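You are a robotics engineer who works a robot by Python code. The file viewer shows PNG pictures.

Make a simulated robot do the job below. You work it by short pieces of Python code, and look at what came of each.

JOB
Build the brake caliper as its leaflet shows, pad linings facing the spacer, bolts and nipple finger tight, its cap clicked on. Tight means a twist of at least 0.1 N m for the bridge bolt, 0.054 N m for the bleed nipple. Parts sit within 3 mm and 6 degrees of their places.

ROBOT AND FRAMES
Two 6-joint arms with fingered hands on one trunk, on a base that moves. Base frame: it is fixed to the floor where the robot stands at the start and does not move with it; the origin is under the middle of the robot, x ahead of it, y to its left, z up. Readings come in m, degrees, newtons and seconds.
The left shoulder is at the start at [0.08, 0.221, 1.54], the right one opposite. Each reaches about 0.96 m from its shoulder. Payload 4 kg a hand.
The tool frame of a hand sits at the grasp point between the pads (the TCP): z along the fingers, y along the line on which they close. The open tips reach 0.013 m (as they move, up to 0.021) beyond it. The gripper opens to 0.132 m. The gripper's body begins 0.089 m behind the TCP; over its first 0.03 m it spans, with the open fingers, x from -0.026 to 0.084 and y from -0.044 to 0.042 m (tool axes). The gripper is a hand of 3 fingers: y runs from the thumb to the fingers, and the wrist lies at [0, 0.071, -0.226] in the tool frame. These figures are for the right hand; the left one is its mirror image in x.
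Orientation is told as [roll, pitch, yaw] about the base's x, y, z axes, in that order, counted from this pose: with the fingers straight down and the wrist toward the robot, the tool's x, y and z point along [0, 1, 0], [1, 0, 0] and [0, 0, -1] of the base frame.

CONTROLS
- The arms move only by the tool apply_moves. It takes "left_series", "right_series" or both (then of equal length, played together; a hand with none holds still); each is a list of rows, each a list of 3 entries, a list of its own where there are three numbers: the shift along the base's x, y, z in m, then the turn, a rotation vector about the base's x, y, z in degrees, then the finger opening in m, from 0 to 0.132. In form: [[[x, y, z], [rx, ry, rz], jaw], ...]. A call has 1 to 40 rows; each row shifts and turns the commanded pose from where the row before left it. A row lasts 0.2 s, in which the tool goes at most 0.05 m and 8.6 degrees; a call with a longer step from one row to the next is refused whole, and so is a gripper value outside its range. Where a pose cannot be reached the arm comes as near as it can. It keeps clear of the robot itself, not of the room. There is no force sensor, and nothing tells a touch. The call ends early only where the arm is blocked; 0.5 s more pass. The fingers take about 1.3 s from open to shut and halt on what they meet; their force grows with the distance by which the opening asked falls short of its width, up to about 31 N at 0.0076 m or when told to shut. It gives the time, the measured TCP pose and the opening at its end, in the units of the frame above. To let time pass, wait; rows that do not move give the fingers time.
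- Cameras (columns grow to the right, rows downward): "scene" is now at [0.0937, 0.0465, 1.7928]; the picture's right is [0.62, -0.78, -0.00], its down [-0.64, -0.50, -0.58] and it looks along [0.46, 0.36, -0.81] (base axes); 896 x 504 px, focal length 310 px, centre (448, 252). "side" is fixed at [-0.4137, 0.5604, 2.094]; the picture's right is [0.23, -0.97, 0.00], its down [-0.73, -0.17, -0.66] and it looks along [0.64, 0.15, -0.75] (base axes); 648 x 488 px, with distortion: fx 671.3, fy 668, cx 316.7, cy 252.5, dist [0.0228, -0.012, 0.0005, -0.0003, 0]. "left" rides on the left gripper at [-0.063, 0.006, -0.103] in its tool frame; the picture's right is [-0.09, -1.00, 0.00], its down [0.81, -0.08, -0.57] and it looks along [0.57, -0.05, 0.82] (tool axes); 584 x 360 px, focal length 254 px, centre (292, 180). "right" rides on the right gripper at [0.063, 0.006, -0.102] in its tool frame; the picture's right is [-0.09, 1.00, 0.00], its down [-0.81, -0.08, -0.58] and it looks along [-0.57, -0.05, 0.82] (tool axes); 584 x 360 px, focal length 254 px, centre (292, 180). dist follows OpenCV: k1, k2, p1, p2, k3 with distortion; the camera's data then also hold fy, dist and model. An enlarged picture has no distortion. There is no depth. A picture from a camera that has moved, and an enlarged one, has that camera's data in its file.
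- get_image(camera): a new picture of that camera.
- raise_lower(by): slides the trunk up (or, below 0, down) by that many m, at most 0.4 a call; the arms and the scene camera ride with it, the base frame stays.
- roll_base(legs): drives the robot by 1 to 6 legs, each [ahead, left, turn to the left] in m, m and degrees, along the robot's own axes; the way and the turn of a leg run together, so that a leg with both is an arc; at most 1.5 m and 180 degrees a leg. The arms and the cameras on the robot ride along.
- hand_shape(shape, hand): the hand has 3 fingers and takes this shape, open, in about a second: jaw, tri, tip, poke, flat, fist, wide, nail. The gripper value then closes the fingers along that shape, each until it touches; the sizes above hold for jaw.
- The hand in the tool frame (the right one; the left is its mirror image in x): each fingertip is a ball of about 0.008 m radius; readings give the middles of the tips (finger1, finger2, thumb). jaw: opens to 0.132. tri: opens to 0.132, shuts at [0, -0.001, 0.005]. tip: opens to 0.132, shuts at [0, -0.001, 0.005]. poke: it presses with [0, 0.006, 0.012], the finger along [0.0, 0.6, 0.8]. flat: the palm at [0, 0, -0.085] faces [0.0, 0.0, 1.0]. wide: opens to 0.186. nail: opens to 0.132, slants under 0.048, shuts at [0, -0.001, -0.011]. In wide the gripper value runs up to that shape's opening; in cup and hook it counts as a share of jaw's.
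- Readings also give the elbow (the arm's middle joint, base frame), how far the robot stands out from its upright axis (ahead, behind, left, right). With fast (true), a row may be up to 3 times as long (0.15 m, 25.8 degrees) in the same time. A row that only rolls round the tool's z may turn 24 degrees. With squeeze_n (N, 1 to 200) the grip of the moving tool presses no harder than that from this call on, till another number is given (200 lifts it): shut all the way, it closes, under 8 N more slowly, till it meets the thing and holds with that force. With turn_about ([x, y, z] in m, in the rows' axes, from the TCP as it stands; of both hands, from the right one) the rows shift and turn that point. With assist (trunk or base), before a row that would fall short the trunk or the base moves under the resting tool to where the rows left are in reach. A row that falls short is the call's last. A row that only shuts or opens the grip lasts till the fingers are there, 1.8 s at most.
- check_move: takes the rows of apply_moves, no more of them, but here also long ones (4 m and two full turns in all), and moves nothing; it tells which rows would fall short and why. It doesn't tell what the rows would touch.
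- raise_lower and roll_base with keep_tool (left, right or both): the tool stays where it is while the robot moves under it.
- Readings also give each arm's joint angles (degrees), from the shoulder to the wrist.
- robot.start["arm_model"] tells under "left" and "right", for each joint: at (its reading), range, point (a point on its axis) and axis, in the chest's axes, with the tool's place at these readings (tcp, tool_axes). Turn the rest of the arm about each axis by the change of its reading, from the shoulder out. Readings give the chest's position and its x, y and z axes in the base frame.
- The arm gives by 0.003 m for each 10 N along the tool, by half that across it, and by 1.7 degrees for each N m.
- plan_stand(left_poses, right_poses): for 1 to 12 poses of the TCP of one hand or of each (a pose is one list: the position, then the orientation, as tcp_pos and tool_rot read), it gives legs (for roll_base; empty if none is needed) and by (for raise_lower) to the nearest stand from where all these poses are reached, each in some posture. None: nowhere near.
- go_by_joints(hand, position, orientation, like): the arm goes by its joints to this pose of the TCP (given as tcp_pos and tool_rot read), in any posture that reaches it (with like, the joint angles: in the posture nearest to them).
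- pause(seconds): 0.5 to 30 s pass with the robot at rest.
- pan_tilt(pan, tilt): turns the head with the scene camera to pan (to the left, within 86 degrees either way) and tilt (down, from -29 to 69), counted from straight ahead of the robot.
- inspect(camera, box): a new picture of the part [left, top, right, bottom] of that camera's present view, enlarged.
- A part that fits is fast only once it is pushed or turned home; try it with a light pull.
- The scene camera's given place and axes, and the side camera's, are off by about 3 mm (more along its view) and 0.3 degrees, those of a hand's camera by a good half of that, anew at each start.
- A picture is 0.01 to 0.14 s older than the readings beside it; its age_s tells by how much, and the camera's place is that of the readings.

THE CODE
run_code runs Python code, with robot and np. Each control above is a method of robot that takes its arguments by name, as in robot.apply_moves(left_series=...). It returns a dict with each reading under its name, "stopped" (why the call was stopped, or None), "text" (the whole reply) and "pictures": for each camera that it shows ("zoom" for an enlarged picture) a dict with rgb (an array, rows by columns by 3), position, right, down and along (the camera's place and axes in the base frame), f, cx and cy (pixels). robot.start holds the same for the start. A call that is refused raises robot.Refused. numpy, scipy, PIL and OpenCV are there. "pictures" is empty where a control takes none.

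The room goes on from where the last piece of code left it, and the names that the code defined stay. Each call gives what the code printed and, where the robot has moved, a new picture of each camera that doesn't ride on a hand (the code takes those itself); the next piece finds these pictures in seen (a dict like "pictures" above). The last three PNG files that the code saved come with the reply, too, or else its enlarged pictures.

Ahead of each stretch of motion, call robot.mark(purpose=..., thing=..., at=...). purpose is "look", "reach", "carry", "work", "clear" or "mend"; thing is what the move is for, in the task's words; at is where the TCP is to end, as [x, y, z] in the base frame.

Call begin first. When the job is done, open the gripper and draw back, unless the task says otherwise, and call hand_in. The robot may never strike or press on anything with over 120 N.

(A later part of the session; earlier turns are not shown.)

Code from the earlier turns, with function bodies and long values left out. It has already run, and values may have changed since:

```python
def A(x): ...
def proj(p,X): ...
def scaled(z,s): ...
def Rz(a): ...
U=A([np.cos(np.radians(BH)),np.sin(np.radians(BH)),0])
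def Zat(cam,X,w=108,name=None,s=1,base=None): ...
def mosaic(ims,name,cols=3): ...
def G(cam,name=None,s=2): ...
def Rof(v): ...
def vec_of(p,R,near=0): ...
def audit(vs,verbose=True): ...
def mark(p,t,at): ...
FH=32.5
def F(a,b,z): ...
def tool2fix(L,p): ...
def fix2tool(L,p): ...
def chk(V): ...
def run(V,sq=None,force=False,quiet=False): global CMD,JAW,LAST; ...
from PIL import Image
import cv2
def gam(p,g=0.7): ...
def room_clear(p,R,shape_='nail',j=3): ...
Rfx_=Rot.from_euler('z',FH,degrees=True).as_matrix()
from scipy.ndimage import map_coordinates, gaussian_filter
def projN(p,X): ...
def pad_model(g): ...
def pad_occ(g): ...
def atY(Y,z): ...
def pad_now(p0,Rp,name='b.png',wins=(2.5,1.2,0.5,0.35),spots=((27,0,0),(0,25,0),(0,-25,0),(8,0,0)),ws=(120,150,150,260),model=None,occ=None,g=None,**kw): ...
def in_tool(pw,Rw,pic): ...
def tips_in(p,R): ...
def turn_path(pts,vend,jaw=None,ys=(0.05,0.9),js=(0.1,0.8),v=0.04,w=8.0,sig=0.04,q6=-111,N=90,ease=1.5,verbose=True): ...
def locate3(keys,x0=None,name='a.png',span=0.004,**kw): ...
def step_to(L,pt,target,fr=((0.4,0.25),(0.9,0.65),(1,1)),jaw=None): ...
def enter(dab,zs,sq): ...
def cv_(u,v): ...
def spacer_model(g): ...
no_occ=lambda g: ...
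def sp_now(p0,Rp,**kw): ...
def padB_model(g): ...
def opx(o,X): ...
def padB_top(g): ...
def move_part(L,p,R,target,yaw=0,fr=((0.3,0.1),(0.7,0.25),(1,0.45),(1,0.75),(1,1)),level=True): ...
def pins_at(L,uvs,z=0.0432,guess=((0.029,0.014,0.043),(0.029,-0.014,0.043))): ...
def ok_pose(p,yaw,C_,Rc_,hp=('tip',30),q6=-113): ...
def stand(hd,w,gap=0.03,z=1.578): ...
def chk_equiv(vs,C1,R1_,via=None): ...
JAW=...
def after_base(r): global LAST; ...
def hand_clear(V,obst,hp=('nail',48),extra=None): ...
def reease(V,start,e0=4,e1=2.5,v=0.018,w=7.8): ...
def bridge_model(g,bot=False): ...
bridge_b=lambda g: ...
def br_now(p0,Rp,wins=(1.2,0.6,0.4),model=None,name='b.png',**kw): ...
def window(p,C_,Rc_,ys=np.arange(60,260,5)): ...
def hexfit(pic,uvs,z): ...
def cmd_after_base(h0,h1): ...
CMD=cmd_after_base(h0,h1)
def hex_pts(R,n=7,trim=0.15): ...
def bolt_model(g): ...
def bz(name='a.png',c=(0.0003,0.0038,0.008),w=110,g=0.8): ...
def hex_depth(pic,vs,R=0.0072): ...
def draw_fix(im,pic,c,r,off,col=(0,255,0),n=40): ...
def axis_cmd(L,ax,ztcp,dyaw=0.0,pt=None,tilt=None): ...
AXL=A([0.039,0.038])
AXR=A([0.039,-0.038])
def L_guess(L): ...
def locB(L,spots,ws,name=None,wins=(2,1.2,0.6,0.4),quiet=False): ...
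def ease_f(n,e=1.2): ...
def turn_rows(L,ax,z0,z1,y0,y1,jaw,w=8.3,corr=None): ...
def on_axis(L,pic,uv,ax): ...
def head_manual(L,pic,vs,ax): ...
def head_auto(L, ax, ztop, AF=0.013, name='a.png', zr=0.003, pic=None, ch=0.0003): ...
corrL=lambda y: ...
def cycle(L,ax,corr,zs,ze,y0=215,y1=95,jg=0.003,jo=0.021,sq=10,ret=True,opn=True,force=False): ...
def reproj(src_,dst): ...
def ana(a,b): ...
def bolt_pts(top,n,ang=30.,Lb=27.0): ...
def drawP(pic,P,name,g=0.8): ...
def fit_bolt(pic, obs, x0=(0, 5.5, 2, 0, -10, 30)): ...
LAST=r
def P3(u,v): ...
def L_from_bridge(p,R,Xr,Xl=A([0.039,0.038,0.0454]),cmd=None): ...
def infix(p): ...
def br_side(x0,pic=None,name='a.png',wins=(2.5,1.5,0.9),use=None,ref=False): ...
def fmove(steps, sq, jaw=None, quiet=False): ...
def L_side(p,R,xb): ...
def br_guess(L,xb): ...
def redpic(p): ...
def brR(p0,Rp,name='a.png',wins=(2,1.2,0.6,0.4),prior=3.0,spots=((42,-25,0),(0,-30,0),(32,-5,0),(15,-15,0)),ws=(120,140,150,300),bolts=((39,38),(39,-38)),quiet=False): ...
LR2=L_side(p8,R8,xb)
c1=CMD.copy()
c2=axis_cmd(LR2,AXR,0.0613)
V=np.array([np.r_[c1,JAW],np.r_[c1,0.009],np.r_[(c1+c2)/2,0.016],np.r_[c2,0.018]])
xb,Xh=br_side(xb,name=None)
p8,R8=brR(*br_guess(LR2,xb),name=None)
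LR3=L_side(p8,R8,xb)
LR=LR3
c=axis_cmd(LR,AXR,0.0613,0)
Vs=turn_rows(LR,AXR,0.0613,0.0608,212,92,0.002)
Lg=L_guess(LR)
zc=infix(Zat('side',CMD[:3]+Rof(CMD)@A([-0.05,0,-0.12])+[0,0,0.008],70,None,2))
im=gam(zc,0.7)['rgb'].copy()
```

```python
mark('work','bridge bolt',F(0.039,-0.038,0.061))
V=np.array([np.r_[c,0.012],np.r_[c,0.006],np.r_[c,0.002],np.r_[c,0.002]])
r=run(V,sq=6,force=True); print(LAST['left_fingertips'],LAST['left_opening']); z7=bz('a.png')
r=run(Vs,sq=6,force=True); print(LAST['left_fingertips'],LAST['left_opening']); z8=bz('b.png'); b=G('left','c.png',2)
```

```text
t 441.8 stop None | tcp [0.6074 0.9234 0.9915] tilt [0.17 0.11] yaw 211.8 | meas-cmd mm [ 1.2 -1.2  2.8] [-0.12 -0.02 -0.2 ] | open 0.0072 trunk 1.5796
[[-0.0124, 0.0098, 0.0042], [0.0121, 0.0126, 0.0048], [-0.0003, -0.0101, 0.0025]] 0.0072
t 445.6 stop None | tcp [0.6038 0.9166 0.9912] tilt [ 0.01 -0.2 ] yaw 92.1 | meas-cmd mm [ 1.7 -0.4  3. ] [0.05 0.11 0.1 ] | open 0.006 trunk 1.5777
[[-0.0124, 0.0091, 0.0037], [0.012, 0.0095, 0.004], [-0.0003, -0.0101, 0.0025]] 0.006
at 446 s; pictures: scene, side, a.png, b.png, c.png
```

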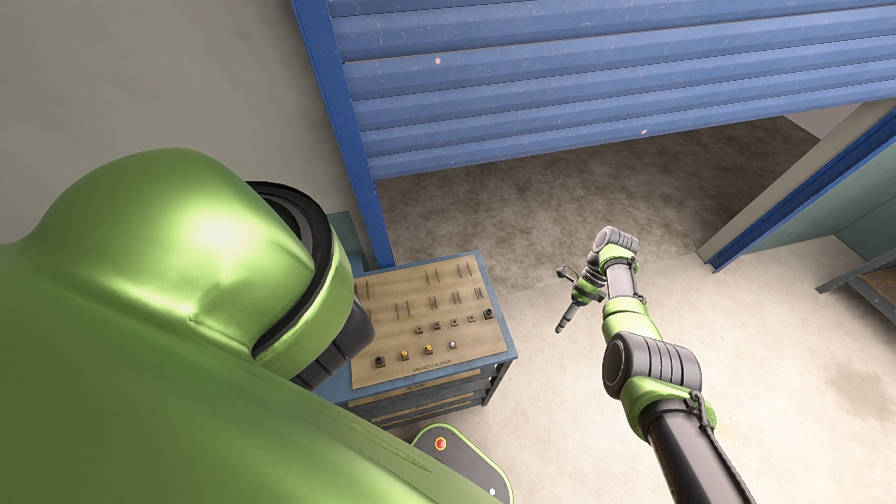

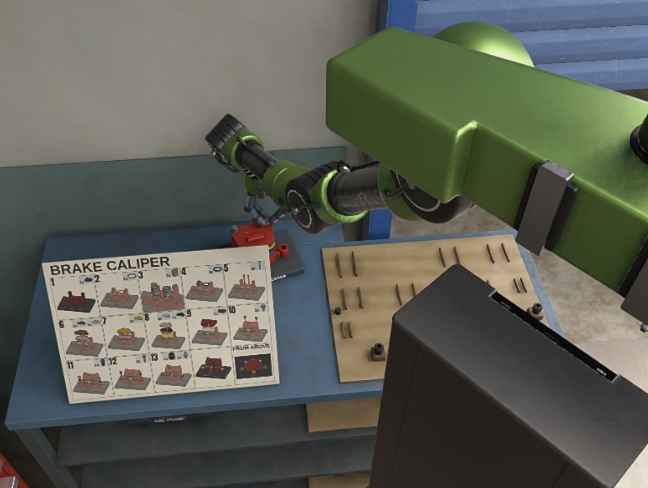

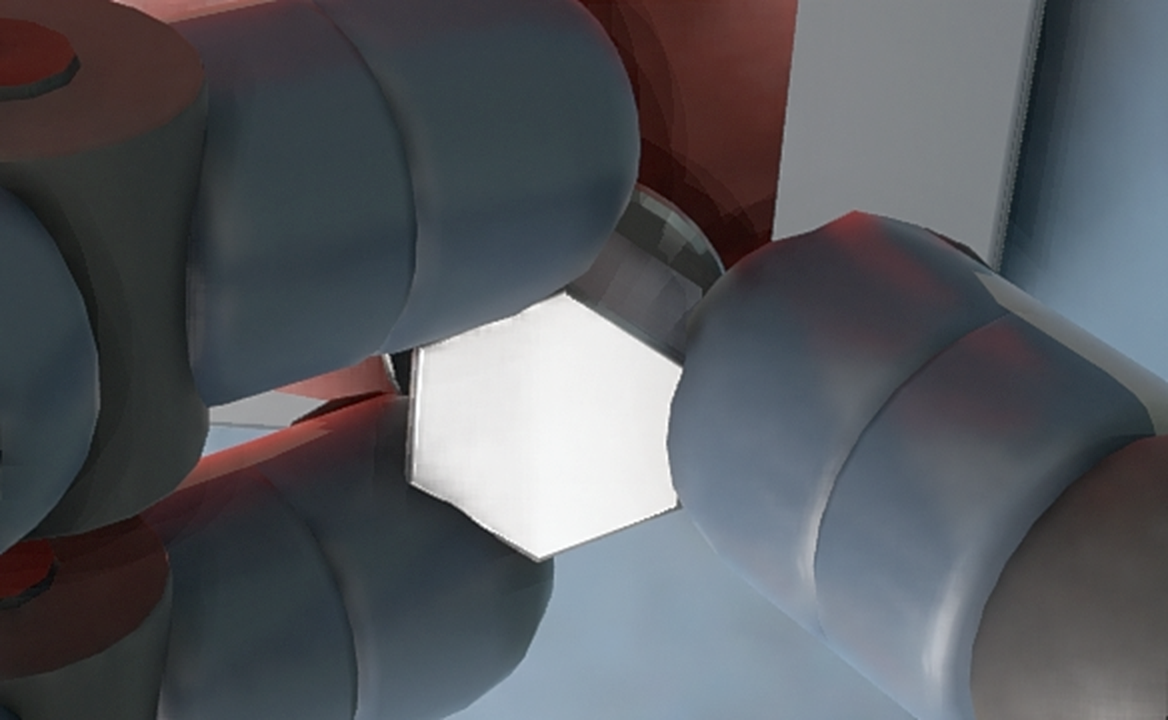

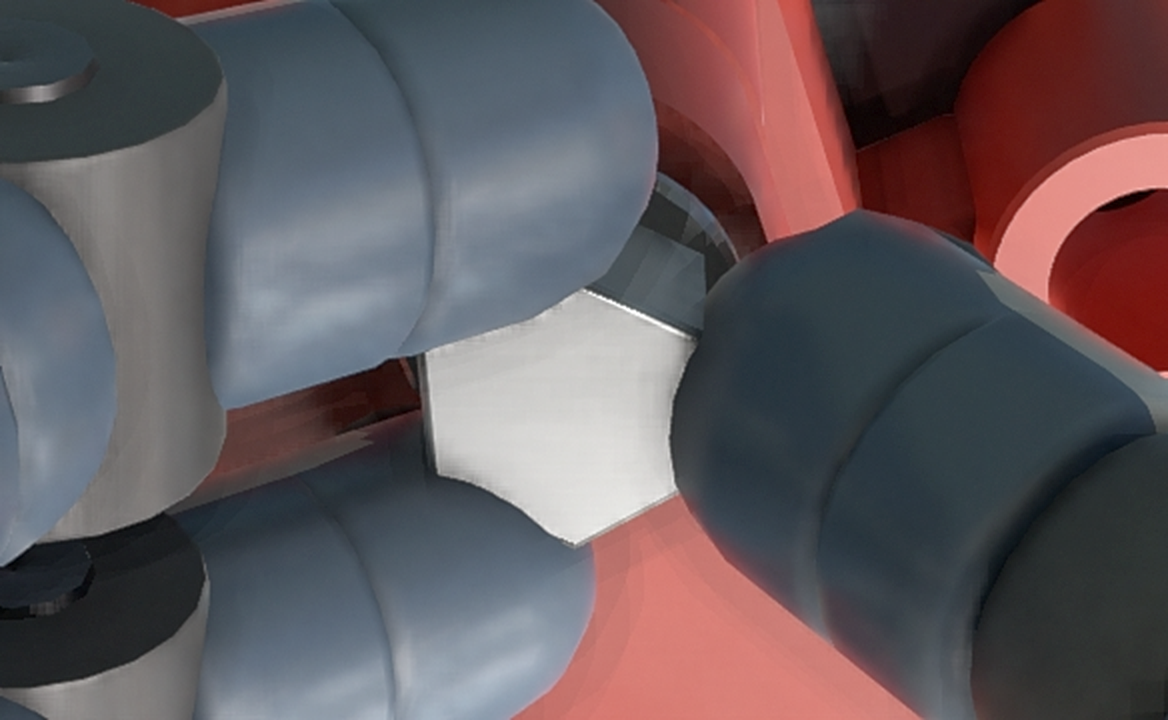

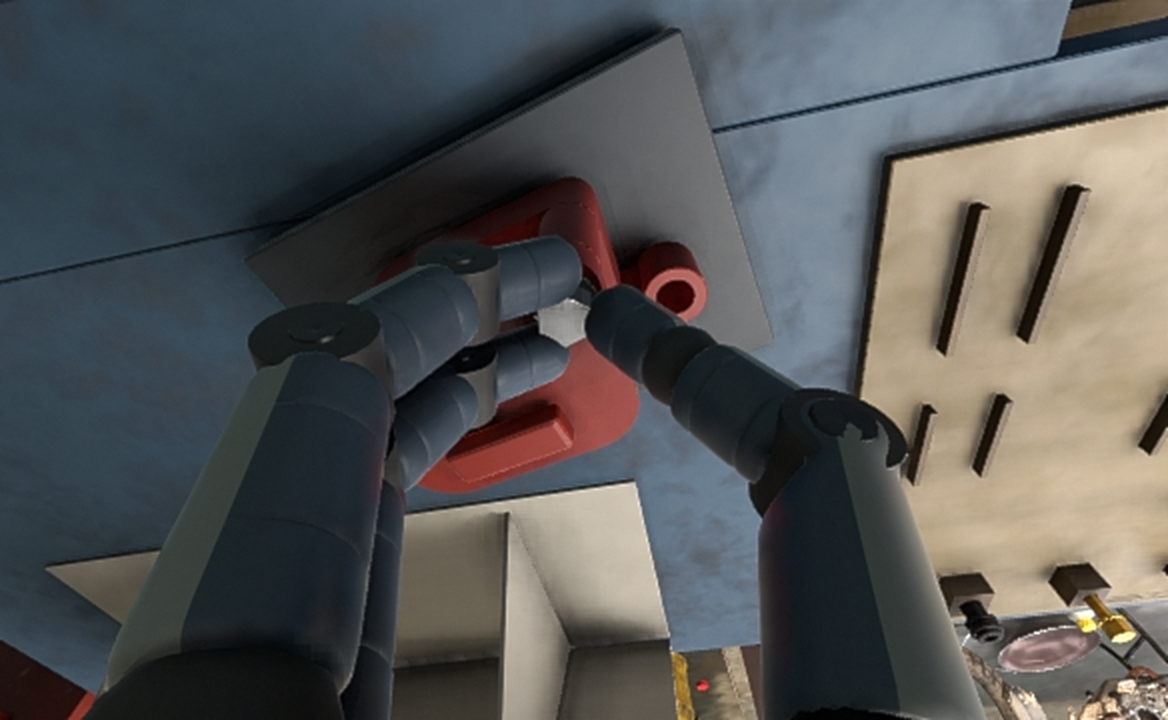

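```python
r=run(np.array([np.r_[CMD,j] for j in (0.010,0.019)]),sq=6,force=True,quiet=True)
from scipy.optimize import minimize
def head_side(ax,z0,AF=0.013,zr=0.002,pic=None,name='a.png',ch=0.0003,quiet=False):
    pic=infix(Zat('side',F(ax[0],ax[1],z0)+[0,0,0.006],w=22,s=1) if pic is None else pic)
    im=gaussian_filter(gam(pic,0.7)['rgb'].astype(float),(1.2,1.2,0)); gy,gx=np.gradient(im,axis=(0,1)); o=A(pic['position'])
    H=hex_pts(AF/np.sqrt(3)*1000,n=10,trim=0.12)
    def score(y,ret=False):
        z_,db,an=y; c=A([ax[0],ax[1]+db,z_]); Rm=Rz(an)[:2,:2]
        N=np.c_[H[:,2:]@Rm.T,np.zeros(len(H))]; P=c+np.c_[H[:,:2]@Rm.T/1000,np.zeros(len(H))]
        away=(N*(P-o)).sum(1)>0; P=P+np.where(away[:,None],[0,0,-ch/2],-N*ch/2+[0,0,-ch/2])
        q=projN(pic,P); Tn=projN(pic,P+np.cross(N,[0,0,1.])*0.0002)-q; n2=np.c_[-Tn[:,1],Tn[:,0]]; n2/=np.linalg.norm(n2,axis=1)[:,None]
        if ret: return q
        g_=np.stack([map_coordinates(gx[:,:,k],[q[:,1],q[:,0]],order=1)*n2[:,0]+map_coordinates(gy[:,:,k],[q[:,1],q[:,0]],order=1)*n2[:,1] for k in range(3)],1)
        return np.sqrt(np.linalg.norm(g_,axis=1)).mean()
    cand=sorted([(score((z_,db,an)),z_,db,an) for z_ in z0+np.arange(-zr,zr+1e-6,0.0004) for db in (-0.0005,0,0.0005) for an in np.arange(0,60,4)],reverse=True)[:3]
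    best=min([minimize(lambda y:-score((y[0]/1000,y[1]/1000,y[2]*5)),[c[1]*1000,c[2]*1000,c[3]/5],method='Nelder-Mead',options=dict(xatol=0.01,fatol=1e-4,initial_simplex=A([c[1]*1000,c[2]*1000,c[3]/5])+np.vstack([np.zeros(3),np.eye(3)*0.2]))) for c in cand],key=lambda s:s.fun)
    y=(best.x[0]/1000,best.x[1]/1000,best.x[2]*5); I=scaled(gam(pic,0.7),4)['rgb'].copy()
    for u,v in score(y,True): cv2.circle(I,(int(round(4*u+1.5)),int(round(4*v+1.5))),2,(0,255,0),-1)
    if name: Image.fromarray(I).save(name)
    if not quiet: print('side: top z',round(y[0]*1000,2),'db',round(y[1]*1000,2),'flat',round(y[2]%60,1),'score',round(-best.fun,2))
    return y[0],y[2]%60,I
_,_,I1=head_side(AXL,0.0594,name=None); _,_,I2=head_side(AXR,0.0598,name=None); print(I1.shape)
mosaic([cv2.resize(i,(648,488)) for i in (I1,I2)],'a.png',cols=2); z9=bz('b.png')
```

```text
side: top z 58.65 db -0.49 flat 8.9 score 4.16
side: top z 59.26 db -0.08 flat 5.4 score 3.28
(1952, 2592, 3)
at 447 s; pictures: scene, side, a.png, b.png
```

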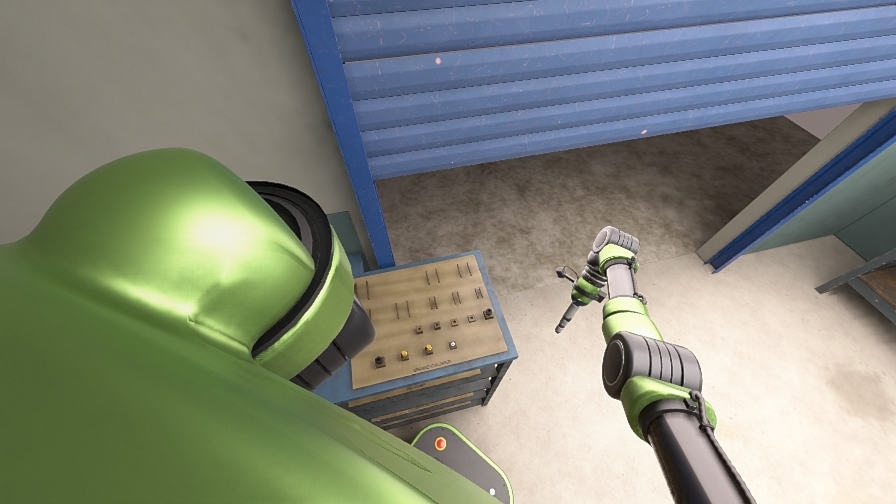

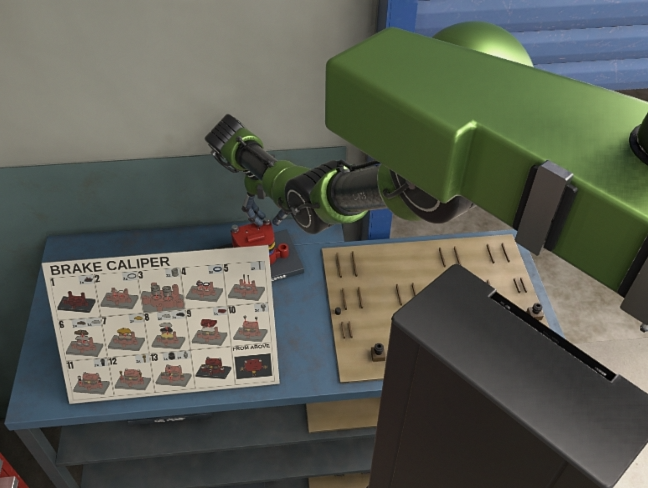

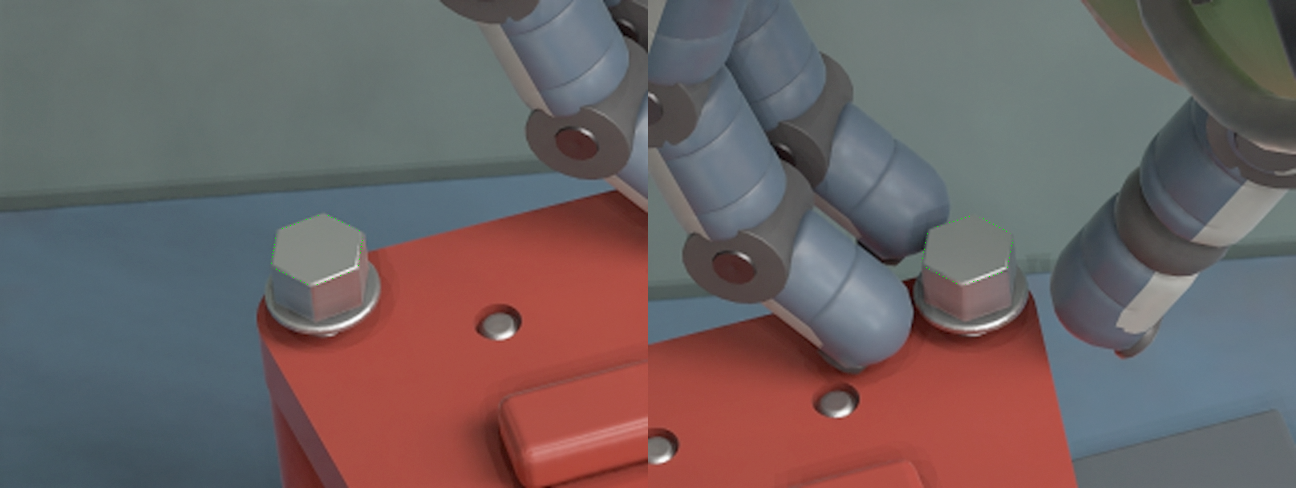

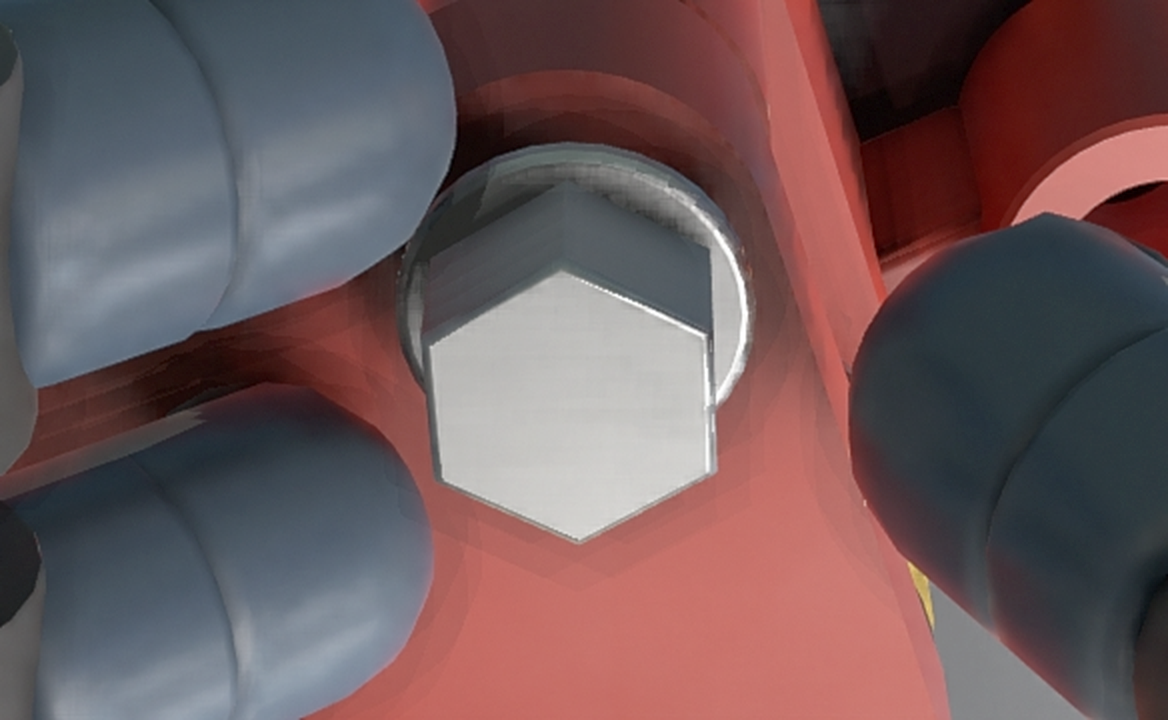

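```python
xb,Xh=br_side(xb,name=None)
p9,R9=brR(*br_guess(LR,xb),spots=((42,-38,0),(5,-35,0),(-10,0,0),(15,-25,0)),ws=(110,130,150,300),prior=5.0); L9=L_side(p9,R9,xb)
Lg=L_guess(LR); print(vec_of(L9['p']*1000,L9['R'],CMD[5]-FH).round(2),'guess',vec_of(Lg['p']*1000,Lg['R'],CMD[5]-FH).round(2))
head_auto(L9,AXR,0.0598,name=None)
```

```text
bridge [-0.06 -0.42  1.05] holes [38.33 38.38 45.38] [ 39.72 -37.6   45.38] n 123 med 0.156
part at [51.69 17.83 15.9 ] a [-0.859   0.5116 -0.0212] up [ 0.0171 -0.0128 -0.9998] n 154 inl 118 med 0.06 g [18.8  24.15  1.88  9.97  4.45  3.53 12.  ]
[ 35.91 -41.23  60.54  -0.13   0.07  60.07] guess [ 36.45 -42.3   60.8    0.     0.    59.36]
top z 59.35 side 0.02 scale 0.978 flat in tool 22.6 in fixture 7.4 tool [-1.07  4.36  1.18] score 5.68
at 447 s; pictures: a.png
```

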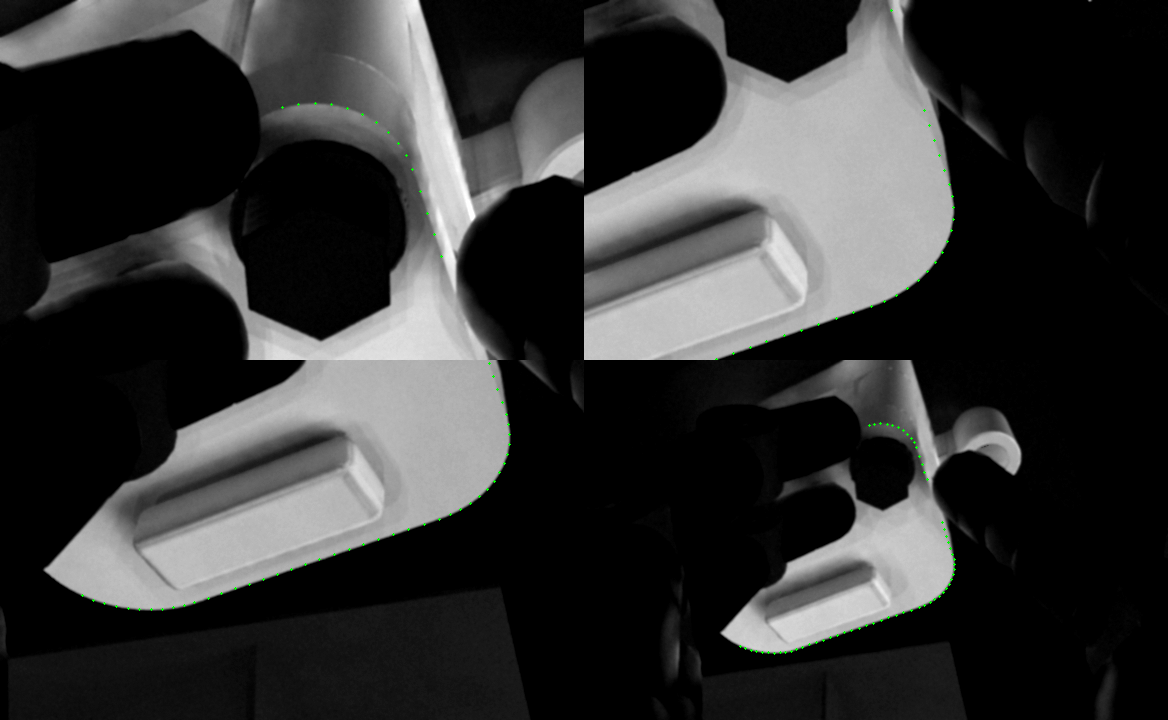

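```python
devR=(L9['p']-Lg['p'])*0.7
corrR=lambda y: -(Rfx_@devR)*(212-y)/120
def cyc(L,ax,corr,zs,ze,y0,y1,zr=None,jg=0.002,jo=0.021,sq=6,zc=None,opn=True,tail=None):
    zr=max(zs+0.0005,0.0615) if zr is None else zr
    Vr=turn_rows(L,ax,zr,zr,CMD[5],y0,jo,corr=corr); Vr[0,2]=(Vr[0,2]*2+CMD[2])/3
    def at(z,y): c=axis_cmd(L,ax,z,y-L['cmd'][5]); c[:3]+=corr(y)-corr(L['cmd'][5]); return c
    zc=zs if zc is None else zc
    Vr[-1,:6]=at((zr+zc)/2,y0); Vr[-1,6]=0.017
    Vc=np.array([np.r_[at(zc,y0),0.009],np.r_[at((zc+zs)/2,y0),jg],np.r_[at(zs,y0),jg]])
    Vs=turn_rows(L,ax,zs,ze,y0,y1,jg,corr=corr); V=np.vstack([Vr,Vc,Vs]); t=chk(V)
    if t!='ok': raise RuntimeError(t)
    run(V,sq=sq,quiet=True,force=True); ft=np.array(LAST['left_fingertips'])*1000
    print('t',LAST['time'],'tips y',ft[:,1].round(1),'z',ft[:,2].round(1),'x',ft[:,0].round(1),'open',LAST['left_opening'])
    zg=bz(None)
    if opn: run(np.array([np.r_[CMD[:2],CMD[2]+dz,CMD[3:],j] for dz,j in ((0,0.011),((zr-ze)*0.6,jo))]),sq=sq,quiet=True,force=True)
    return zg
zh=0.05926; gs=[]
for i in range(2):
    zg=cyc(LR,AXR,corrR,0.0611,0.0608,212,92); zh,fl,I=head_side(AXR,zh-0.00045,zr=0.0012,name=None); gs+= [cv2.resize(gam(zg,0.8)['rgb'],(648,400)),cv2.resize(I[400:1600,300:2244],(648,400))]
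mosaic(gs,'a.png',cols=2)
```

```text
t 455.8 tips y [ 11.5   6.9 -10.9] z [5.3 4.2 2.6] x [-12.5  11.7   0.4] open 0.007
side: top z 58.94 db -0.21 flat 25.5 score 3.24
t 465.6 tips y [ 10.9  10.5 -10.4] z [5.4 4.7 3.1] x [-11.9  10.9   0.1] open 0.0081
side: top z 58.66 db 0.11 flat 13.8 score 3.22
at 467 s; pictures: scene, side, a.png
```

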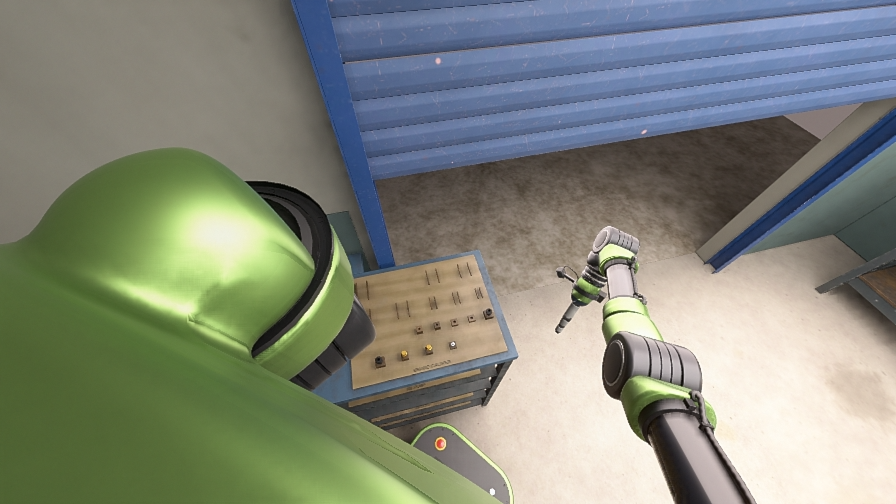

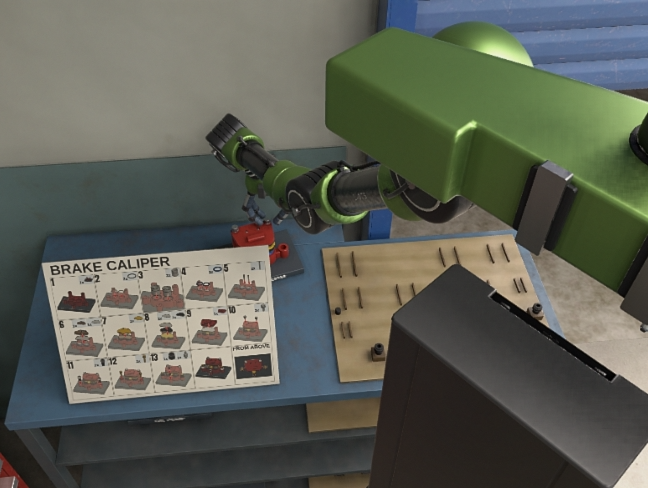

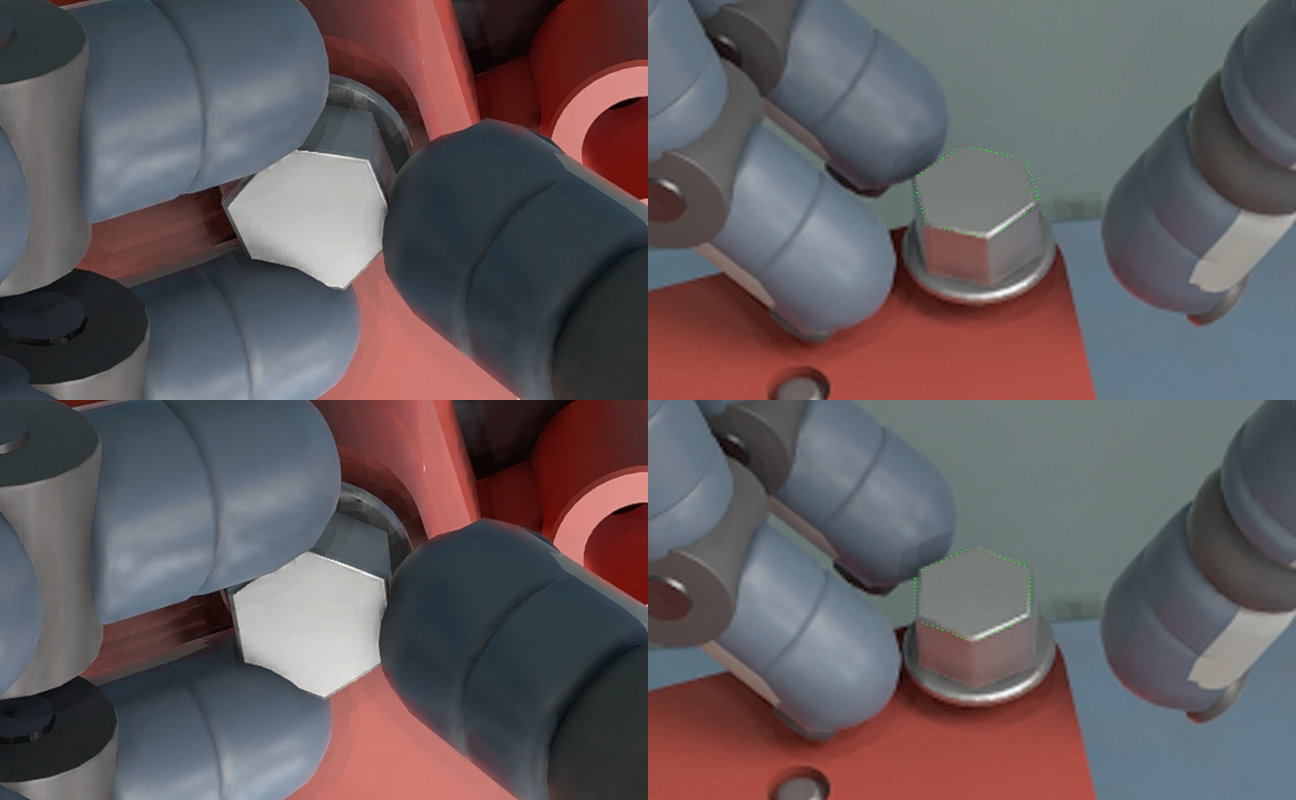

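```python
def at_(L,ax,corr,z,y):
    c=axis_cmd(L,ax,z,y-L['cmd'][5]); c[:3]+=corr(y)-corr(L['cmd'][5]); return c
def swing_back(L,ax,corr,y0,zr=0.0616,zend=None,jo=0.021,opn=True):
    V=[]
    if opn and JAW<0.015: V=[np.r_[CMD,0.011],np.r_[at_(L,ax,corr,zr-0.0003,CMD[5]),jo]]
    Vr=turn_rows(L,ax,zr,zr,CMD[5],y0,jo,corr=corr)
    if zend is not None: Vr[-1,:6]=at_(L,ax,corr,zend,y0); Vr[-2,2]+=(zend-zr)/2
    V=np.vstack(V+[Vr]); t=chk(V)
    if t!='ok': raise RuntimeError(t)
    run(V,quiet=True,force=True)
def look212(L,ax,zh,name='a.png',**kw):
    global xb
    xb,_=br_side(xb,name=None)
    p,R=brR(*br_guess(L,xb),name=None,quiet=False,**kw); Ln=L_side(p,R,xb); Lg=L_guess(L)
    print('tool',vec_of(Ln['p']*1000,Ln['R'],CMD[5]-FH).round(2),'dev',((Ln['p']-Lg['p'])*1000).round(2))
    z_,af,at=head_auto(Ln,ax,zh,zr=0.0015,name=name); return Ln,z_,af,at
swing_back(LR,AXR,corrR,212,zend=0.0611)
Ln,zh,af,at=look212(LR,AXR,0.0588)
```

```text
bridge [-0.15 -0.31  0.62] holes [38.52 38.21 45.38] [ 39.35 -37.79  45.38] n 85 med 0.067
part at [-36.73  44.79  16.94] a [-0.0165 -0.9998 -0.0147] up [ 0.0003  0.0147 -0.9999] n 231 inl 204 med 0.043 g [18.8  24.15  1.88  9.97  4.45  3.53 12.  ]
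tool [ 44.25 -37.05  61.77   0.    -0.3  179.47] dev [0.25 1.01 0.67]
top z 58.88 side 0.08 scale 0.975 flat in tool 18.0 in fixture 11.5 tool [1.   5.34 2.87] score 6.82
at 471 s; pictures: scene, side, a.png
```

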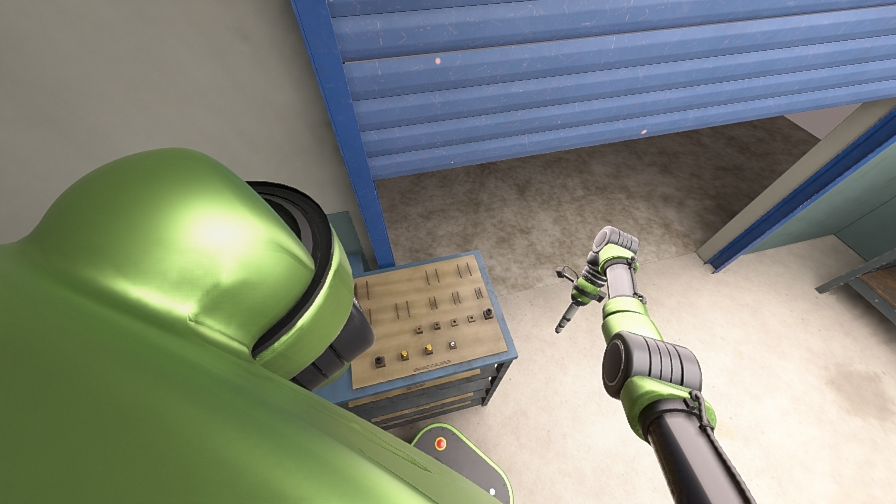

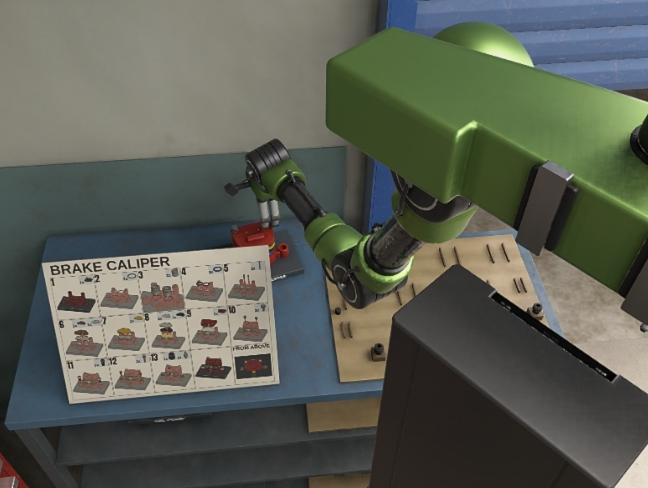

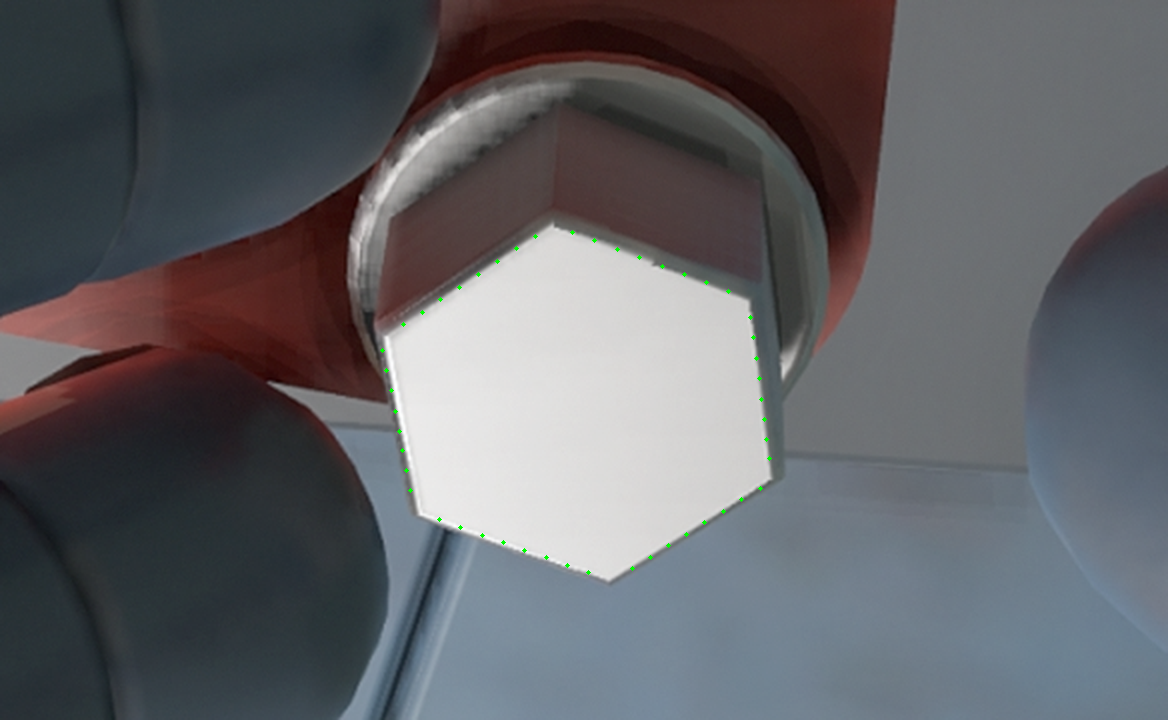

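```python
dev212=Ln['p']-L_guess(LR)['p']; dev92=devR/0.7
LRc=dict(LR); LRc['p']=LR['p']+dev212*A([1,1,0.7])
dRR=dev92-dev212*A([1,1,0.7])
corrR=lambda y: -(Rfx_@dRR)*(212-y)/120
def stroke(L,ax,corr,zs,ze,y0,y1,sq=8,jg=0.002,zc=None,zoom=True,w=8.3):
    zc=zs if zc is None else zc
    Vc=np.array([np.r_[at_(L,ax,corr,zc,y0),0.012],np.r_[at_(L,ax,corr,(zc+zs)/2,y0),0.006],np.r_[at_(L,ax,corr,zs,y0),jg]])
    V=np.vstack([Vc,turn_rows(L,ax,zs,ze,y0,y1,jg,corr=corr,w=w)]); t=chk(V)
    if t!='ok': raise RuntimeError(t)
    run(V,sq=sq,quiet=True,force=True); ft=np.array(LAST['left_fingertips'])*1000
    print('t',LAST['time'],'tips y',ft[:,1].round(1),'z',ft[:,2].round(1),'x',ft[:,0].round(1),'open',LAST['left_opening'])
    return bz(None) if zoom else None
gs=[]
for i in range(2):
    zg=stroke(LRc,AXR,corrR,0.0603,0.0600,212,92,sq=8); gs.append(cv2.resize(gam(zg,0.8)['rgb'],(648,400)))
    swing_back(LRc,AXR,corrR,212,zr=0.0613,zend=0.0608)
    Ln,zh,af,at=look212(LRc,AXR,zh-0.0004,name='b.png'); gs.append(cv2.resize(np.array(Image.open('b.png')),(648,400)))
mosaic(gs,'a.png',cols=2)
```

```text
t 475.8 tips y [ 9.5 10.  -8.8] z [4.7 4.3 2.2] x [-11.9  11.7  -0.6] open 0.0064
bridge [-0.17 -0.3   0.58] holes [38.54 38.19 45.38] [ 39.31 -37.81  45.38] n 85 med 0.074
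part at [-38.46  44.91  16.48] a [-0.0164 -0.9997 -0.0199] up [ 0.0006  0.0199 -0.9998] n 224 inl 199 med 0.043 g [18.8  24.15  1.88  9.97  4.45  3.53 12.  ]
tool [ 44.41 -38.8   61.09  -0.01  -0.01 179.44] dev [ 0.41 -0.74  0.29]
top z 58.47 side 0.07 scale 0.97 flat in tool 17.8 in fixture 11.6 tool [-0.75  5.49  2.61] score 6.92
t 485.8 tips y [ 8.9  8.9 -9.3] z [5.1 4.4 3.1] x [-12.1  11.9   0. ] open 0.0045
bridge [-0.17 -0.32  0.63] holes [38.5  38.2  45.38] [ 39.34 -37.79  45.38] n 84 med 0.073
part at [-38.41  44.75  16.7 ] a [-0.0149 -0.9997 -0.02  ] up [ 0.0005  0.02   -0.9998] n 228 inl 207 med 0.046 g [18.8  24.15  1.88  9.97  4.45  3.53 12.  ]
tool [ 44.34 -38.66  61.3   -0.01  -0.   179.58] dev [ 0.34 -0.6   0.5 ]
top z 58.06 side 0.07 scale 0.974 flat in tool 21.4 in fixture 8.2 tool [-0.62  5.42  3.25] score 7.02
at 490 s; pictures: scene, side, b.png, a.png
```

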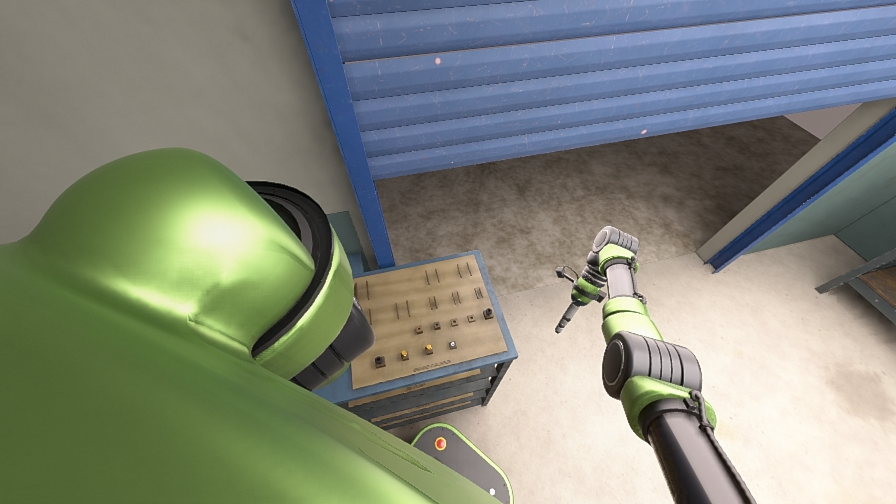

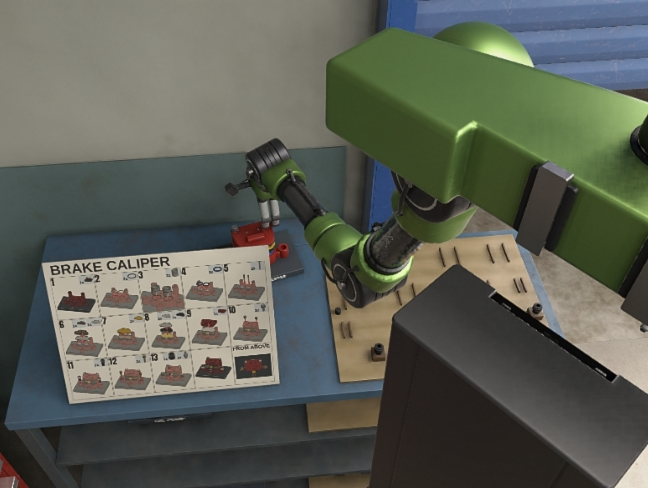

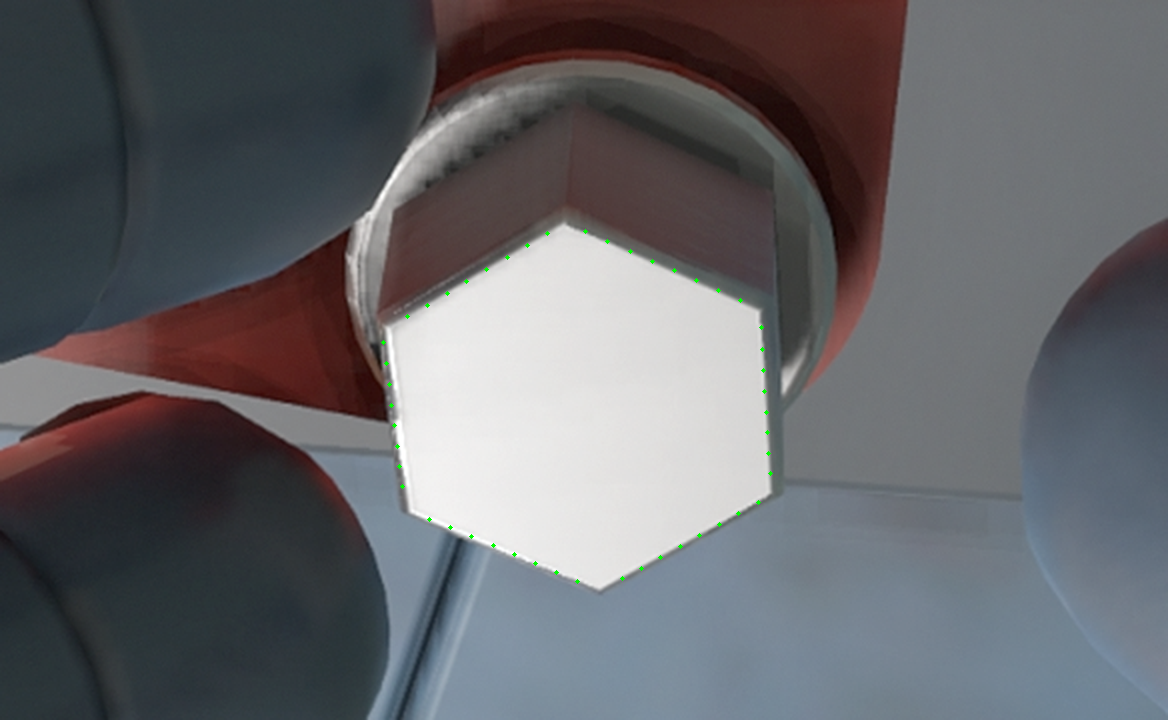

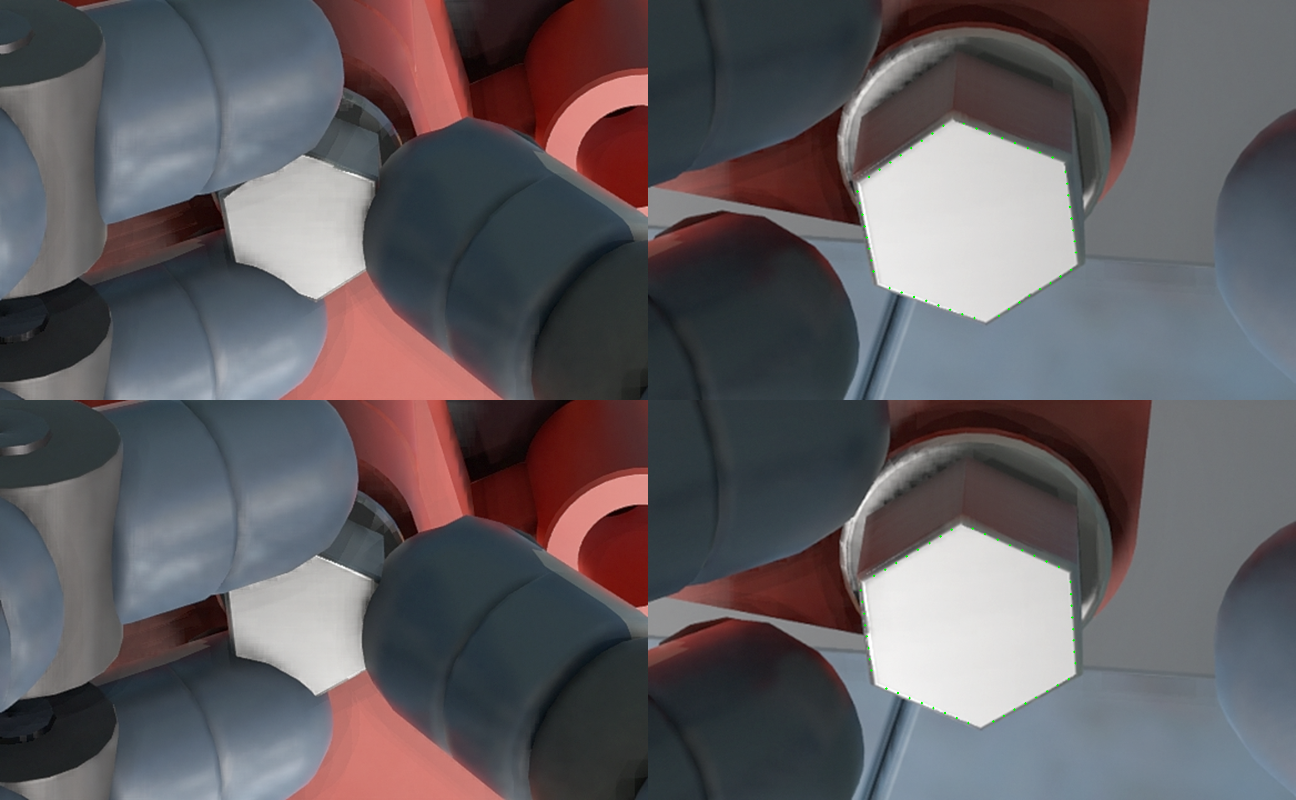

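```python
LRc['p']=LRc['p']+A([0.0003,-0.0004,0.0002]); dRR=dRR-A([0.0003,-0.0004,0.0002])
def strokeR(zs,ze,sq=8,jg=0.002,back=True):
    global Ln,zh,af,at
    zg=stroke(LRc,AXR,corrR,zs,ze,212,92,sq=sq,jg=jg,zc=zs+0.0002); out=[cv2.resize(gam(zg,0.8)['rgb'],(648,400))]
    sd=Zat('side',F(0.039,-0.038,0.052)+[0,0,0.006],30,None,1); out.append(cv2.resize(gam(sd,0.7)['rgb'][40:440],(648,400)))
    if back:
        swing_back(LRc,AXR,corrR,212,zr=0.0610,zend=0.0604)
        Ln,zh,af,at=look212(LRc,AXR,zh-0.0004,name='b.png')
    return out
gs=[]
for zs_ in (0.0595,0.0591): gs+=strokeR(zs_,zs_-0.0004)
mosaic(gs,'a.png',cols=2)
```

```text
t 495.3 tips y [ 9.4  7.7 -9.3] z [4.7 5.4 3.1] x [-12.1  11.9   0.1] open 0.0034
bridge [-0.17 -0.32  0.59] holes [38.53 38.18 45.38] [ 39.31 -37.81  45.38] n 85 med 0.077
part at [-37.62  44.03  15.04] a [-0.0164 -0.9997 -0.0166] up [ 0.0003  0.0166 -0.9999] n 225 inl 199 med 0.049 g [18.8  24.15  1.88  9.97  4.45  3.53 12.  ]
tool [ 43.49 -37.96  59.79   0.    -0.2  179.45] dev [-0.51  0.09 -0.61]
top z 57.67 side 0.09 scale 0.974 flat in tool 20.7 in fixture 8.8 tool [0.08 4.58 2.11] score 6.72
t 505.2 tips y [ 9.3  9.5 -9.1] z [4.7 4.1 2.2] x [-12.3  11.9   0.6] open 0.0065
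bridge [-0.63 -0.07  0.03] holes [38.44 38.05 45.38] [ 38.48 -37.95  45.38] n 84 med 0.083
part at [-37.51  44.52  15.22] a [-0.0086 -0.9998 -0.0201] up [ 0.0002  0.0201 -0.9998] n 227 inl 201 med 0.047 g [18.8  24.15  1.88  9.97  4.45  3.53 12.  ]
tool [ 43.5  -37.7   59.82  -0.     0.01 179.33] dev [-0.5   0.36 -0.58]
top z 57.37 side 0.17 scale 0.973 flat in tool 20.3 in fixture 9.0 tool [0.36 4.67 2.45] score 6.88
at 510 s; pictures: scene, side, b.png, a.png
```

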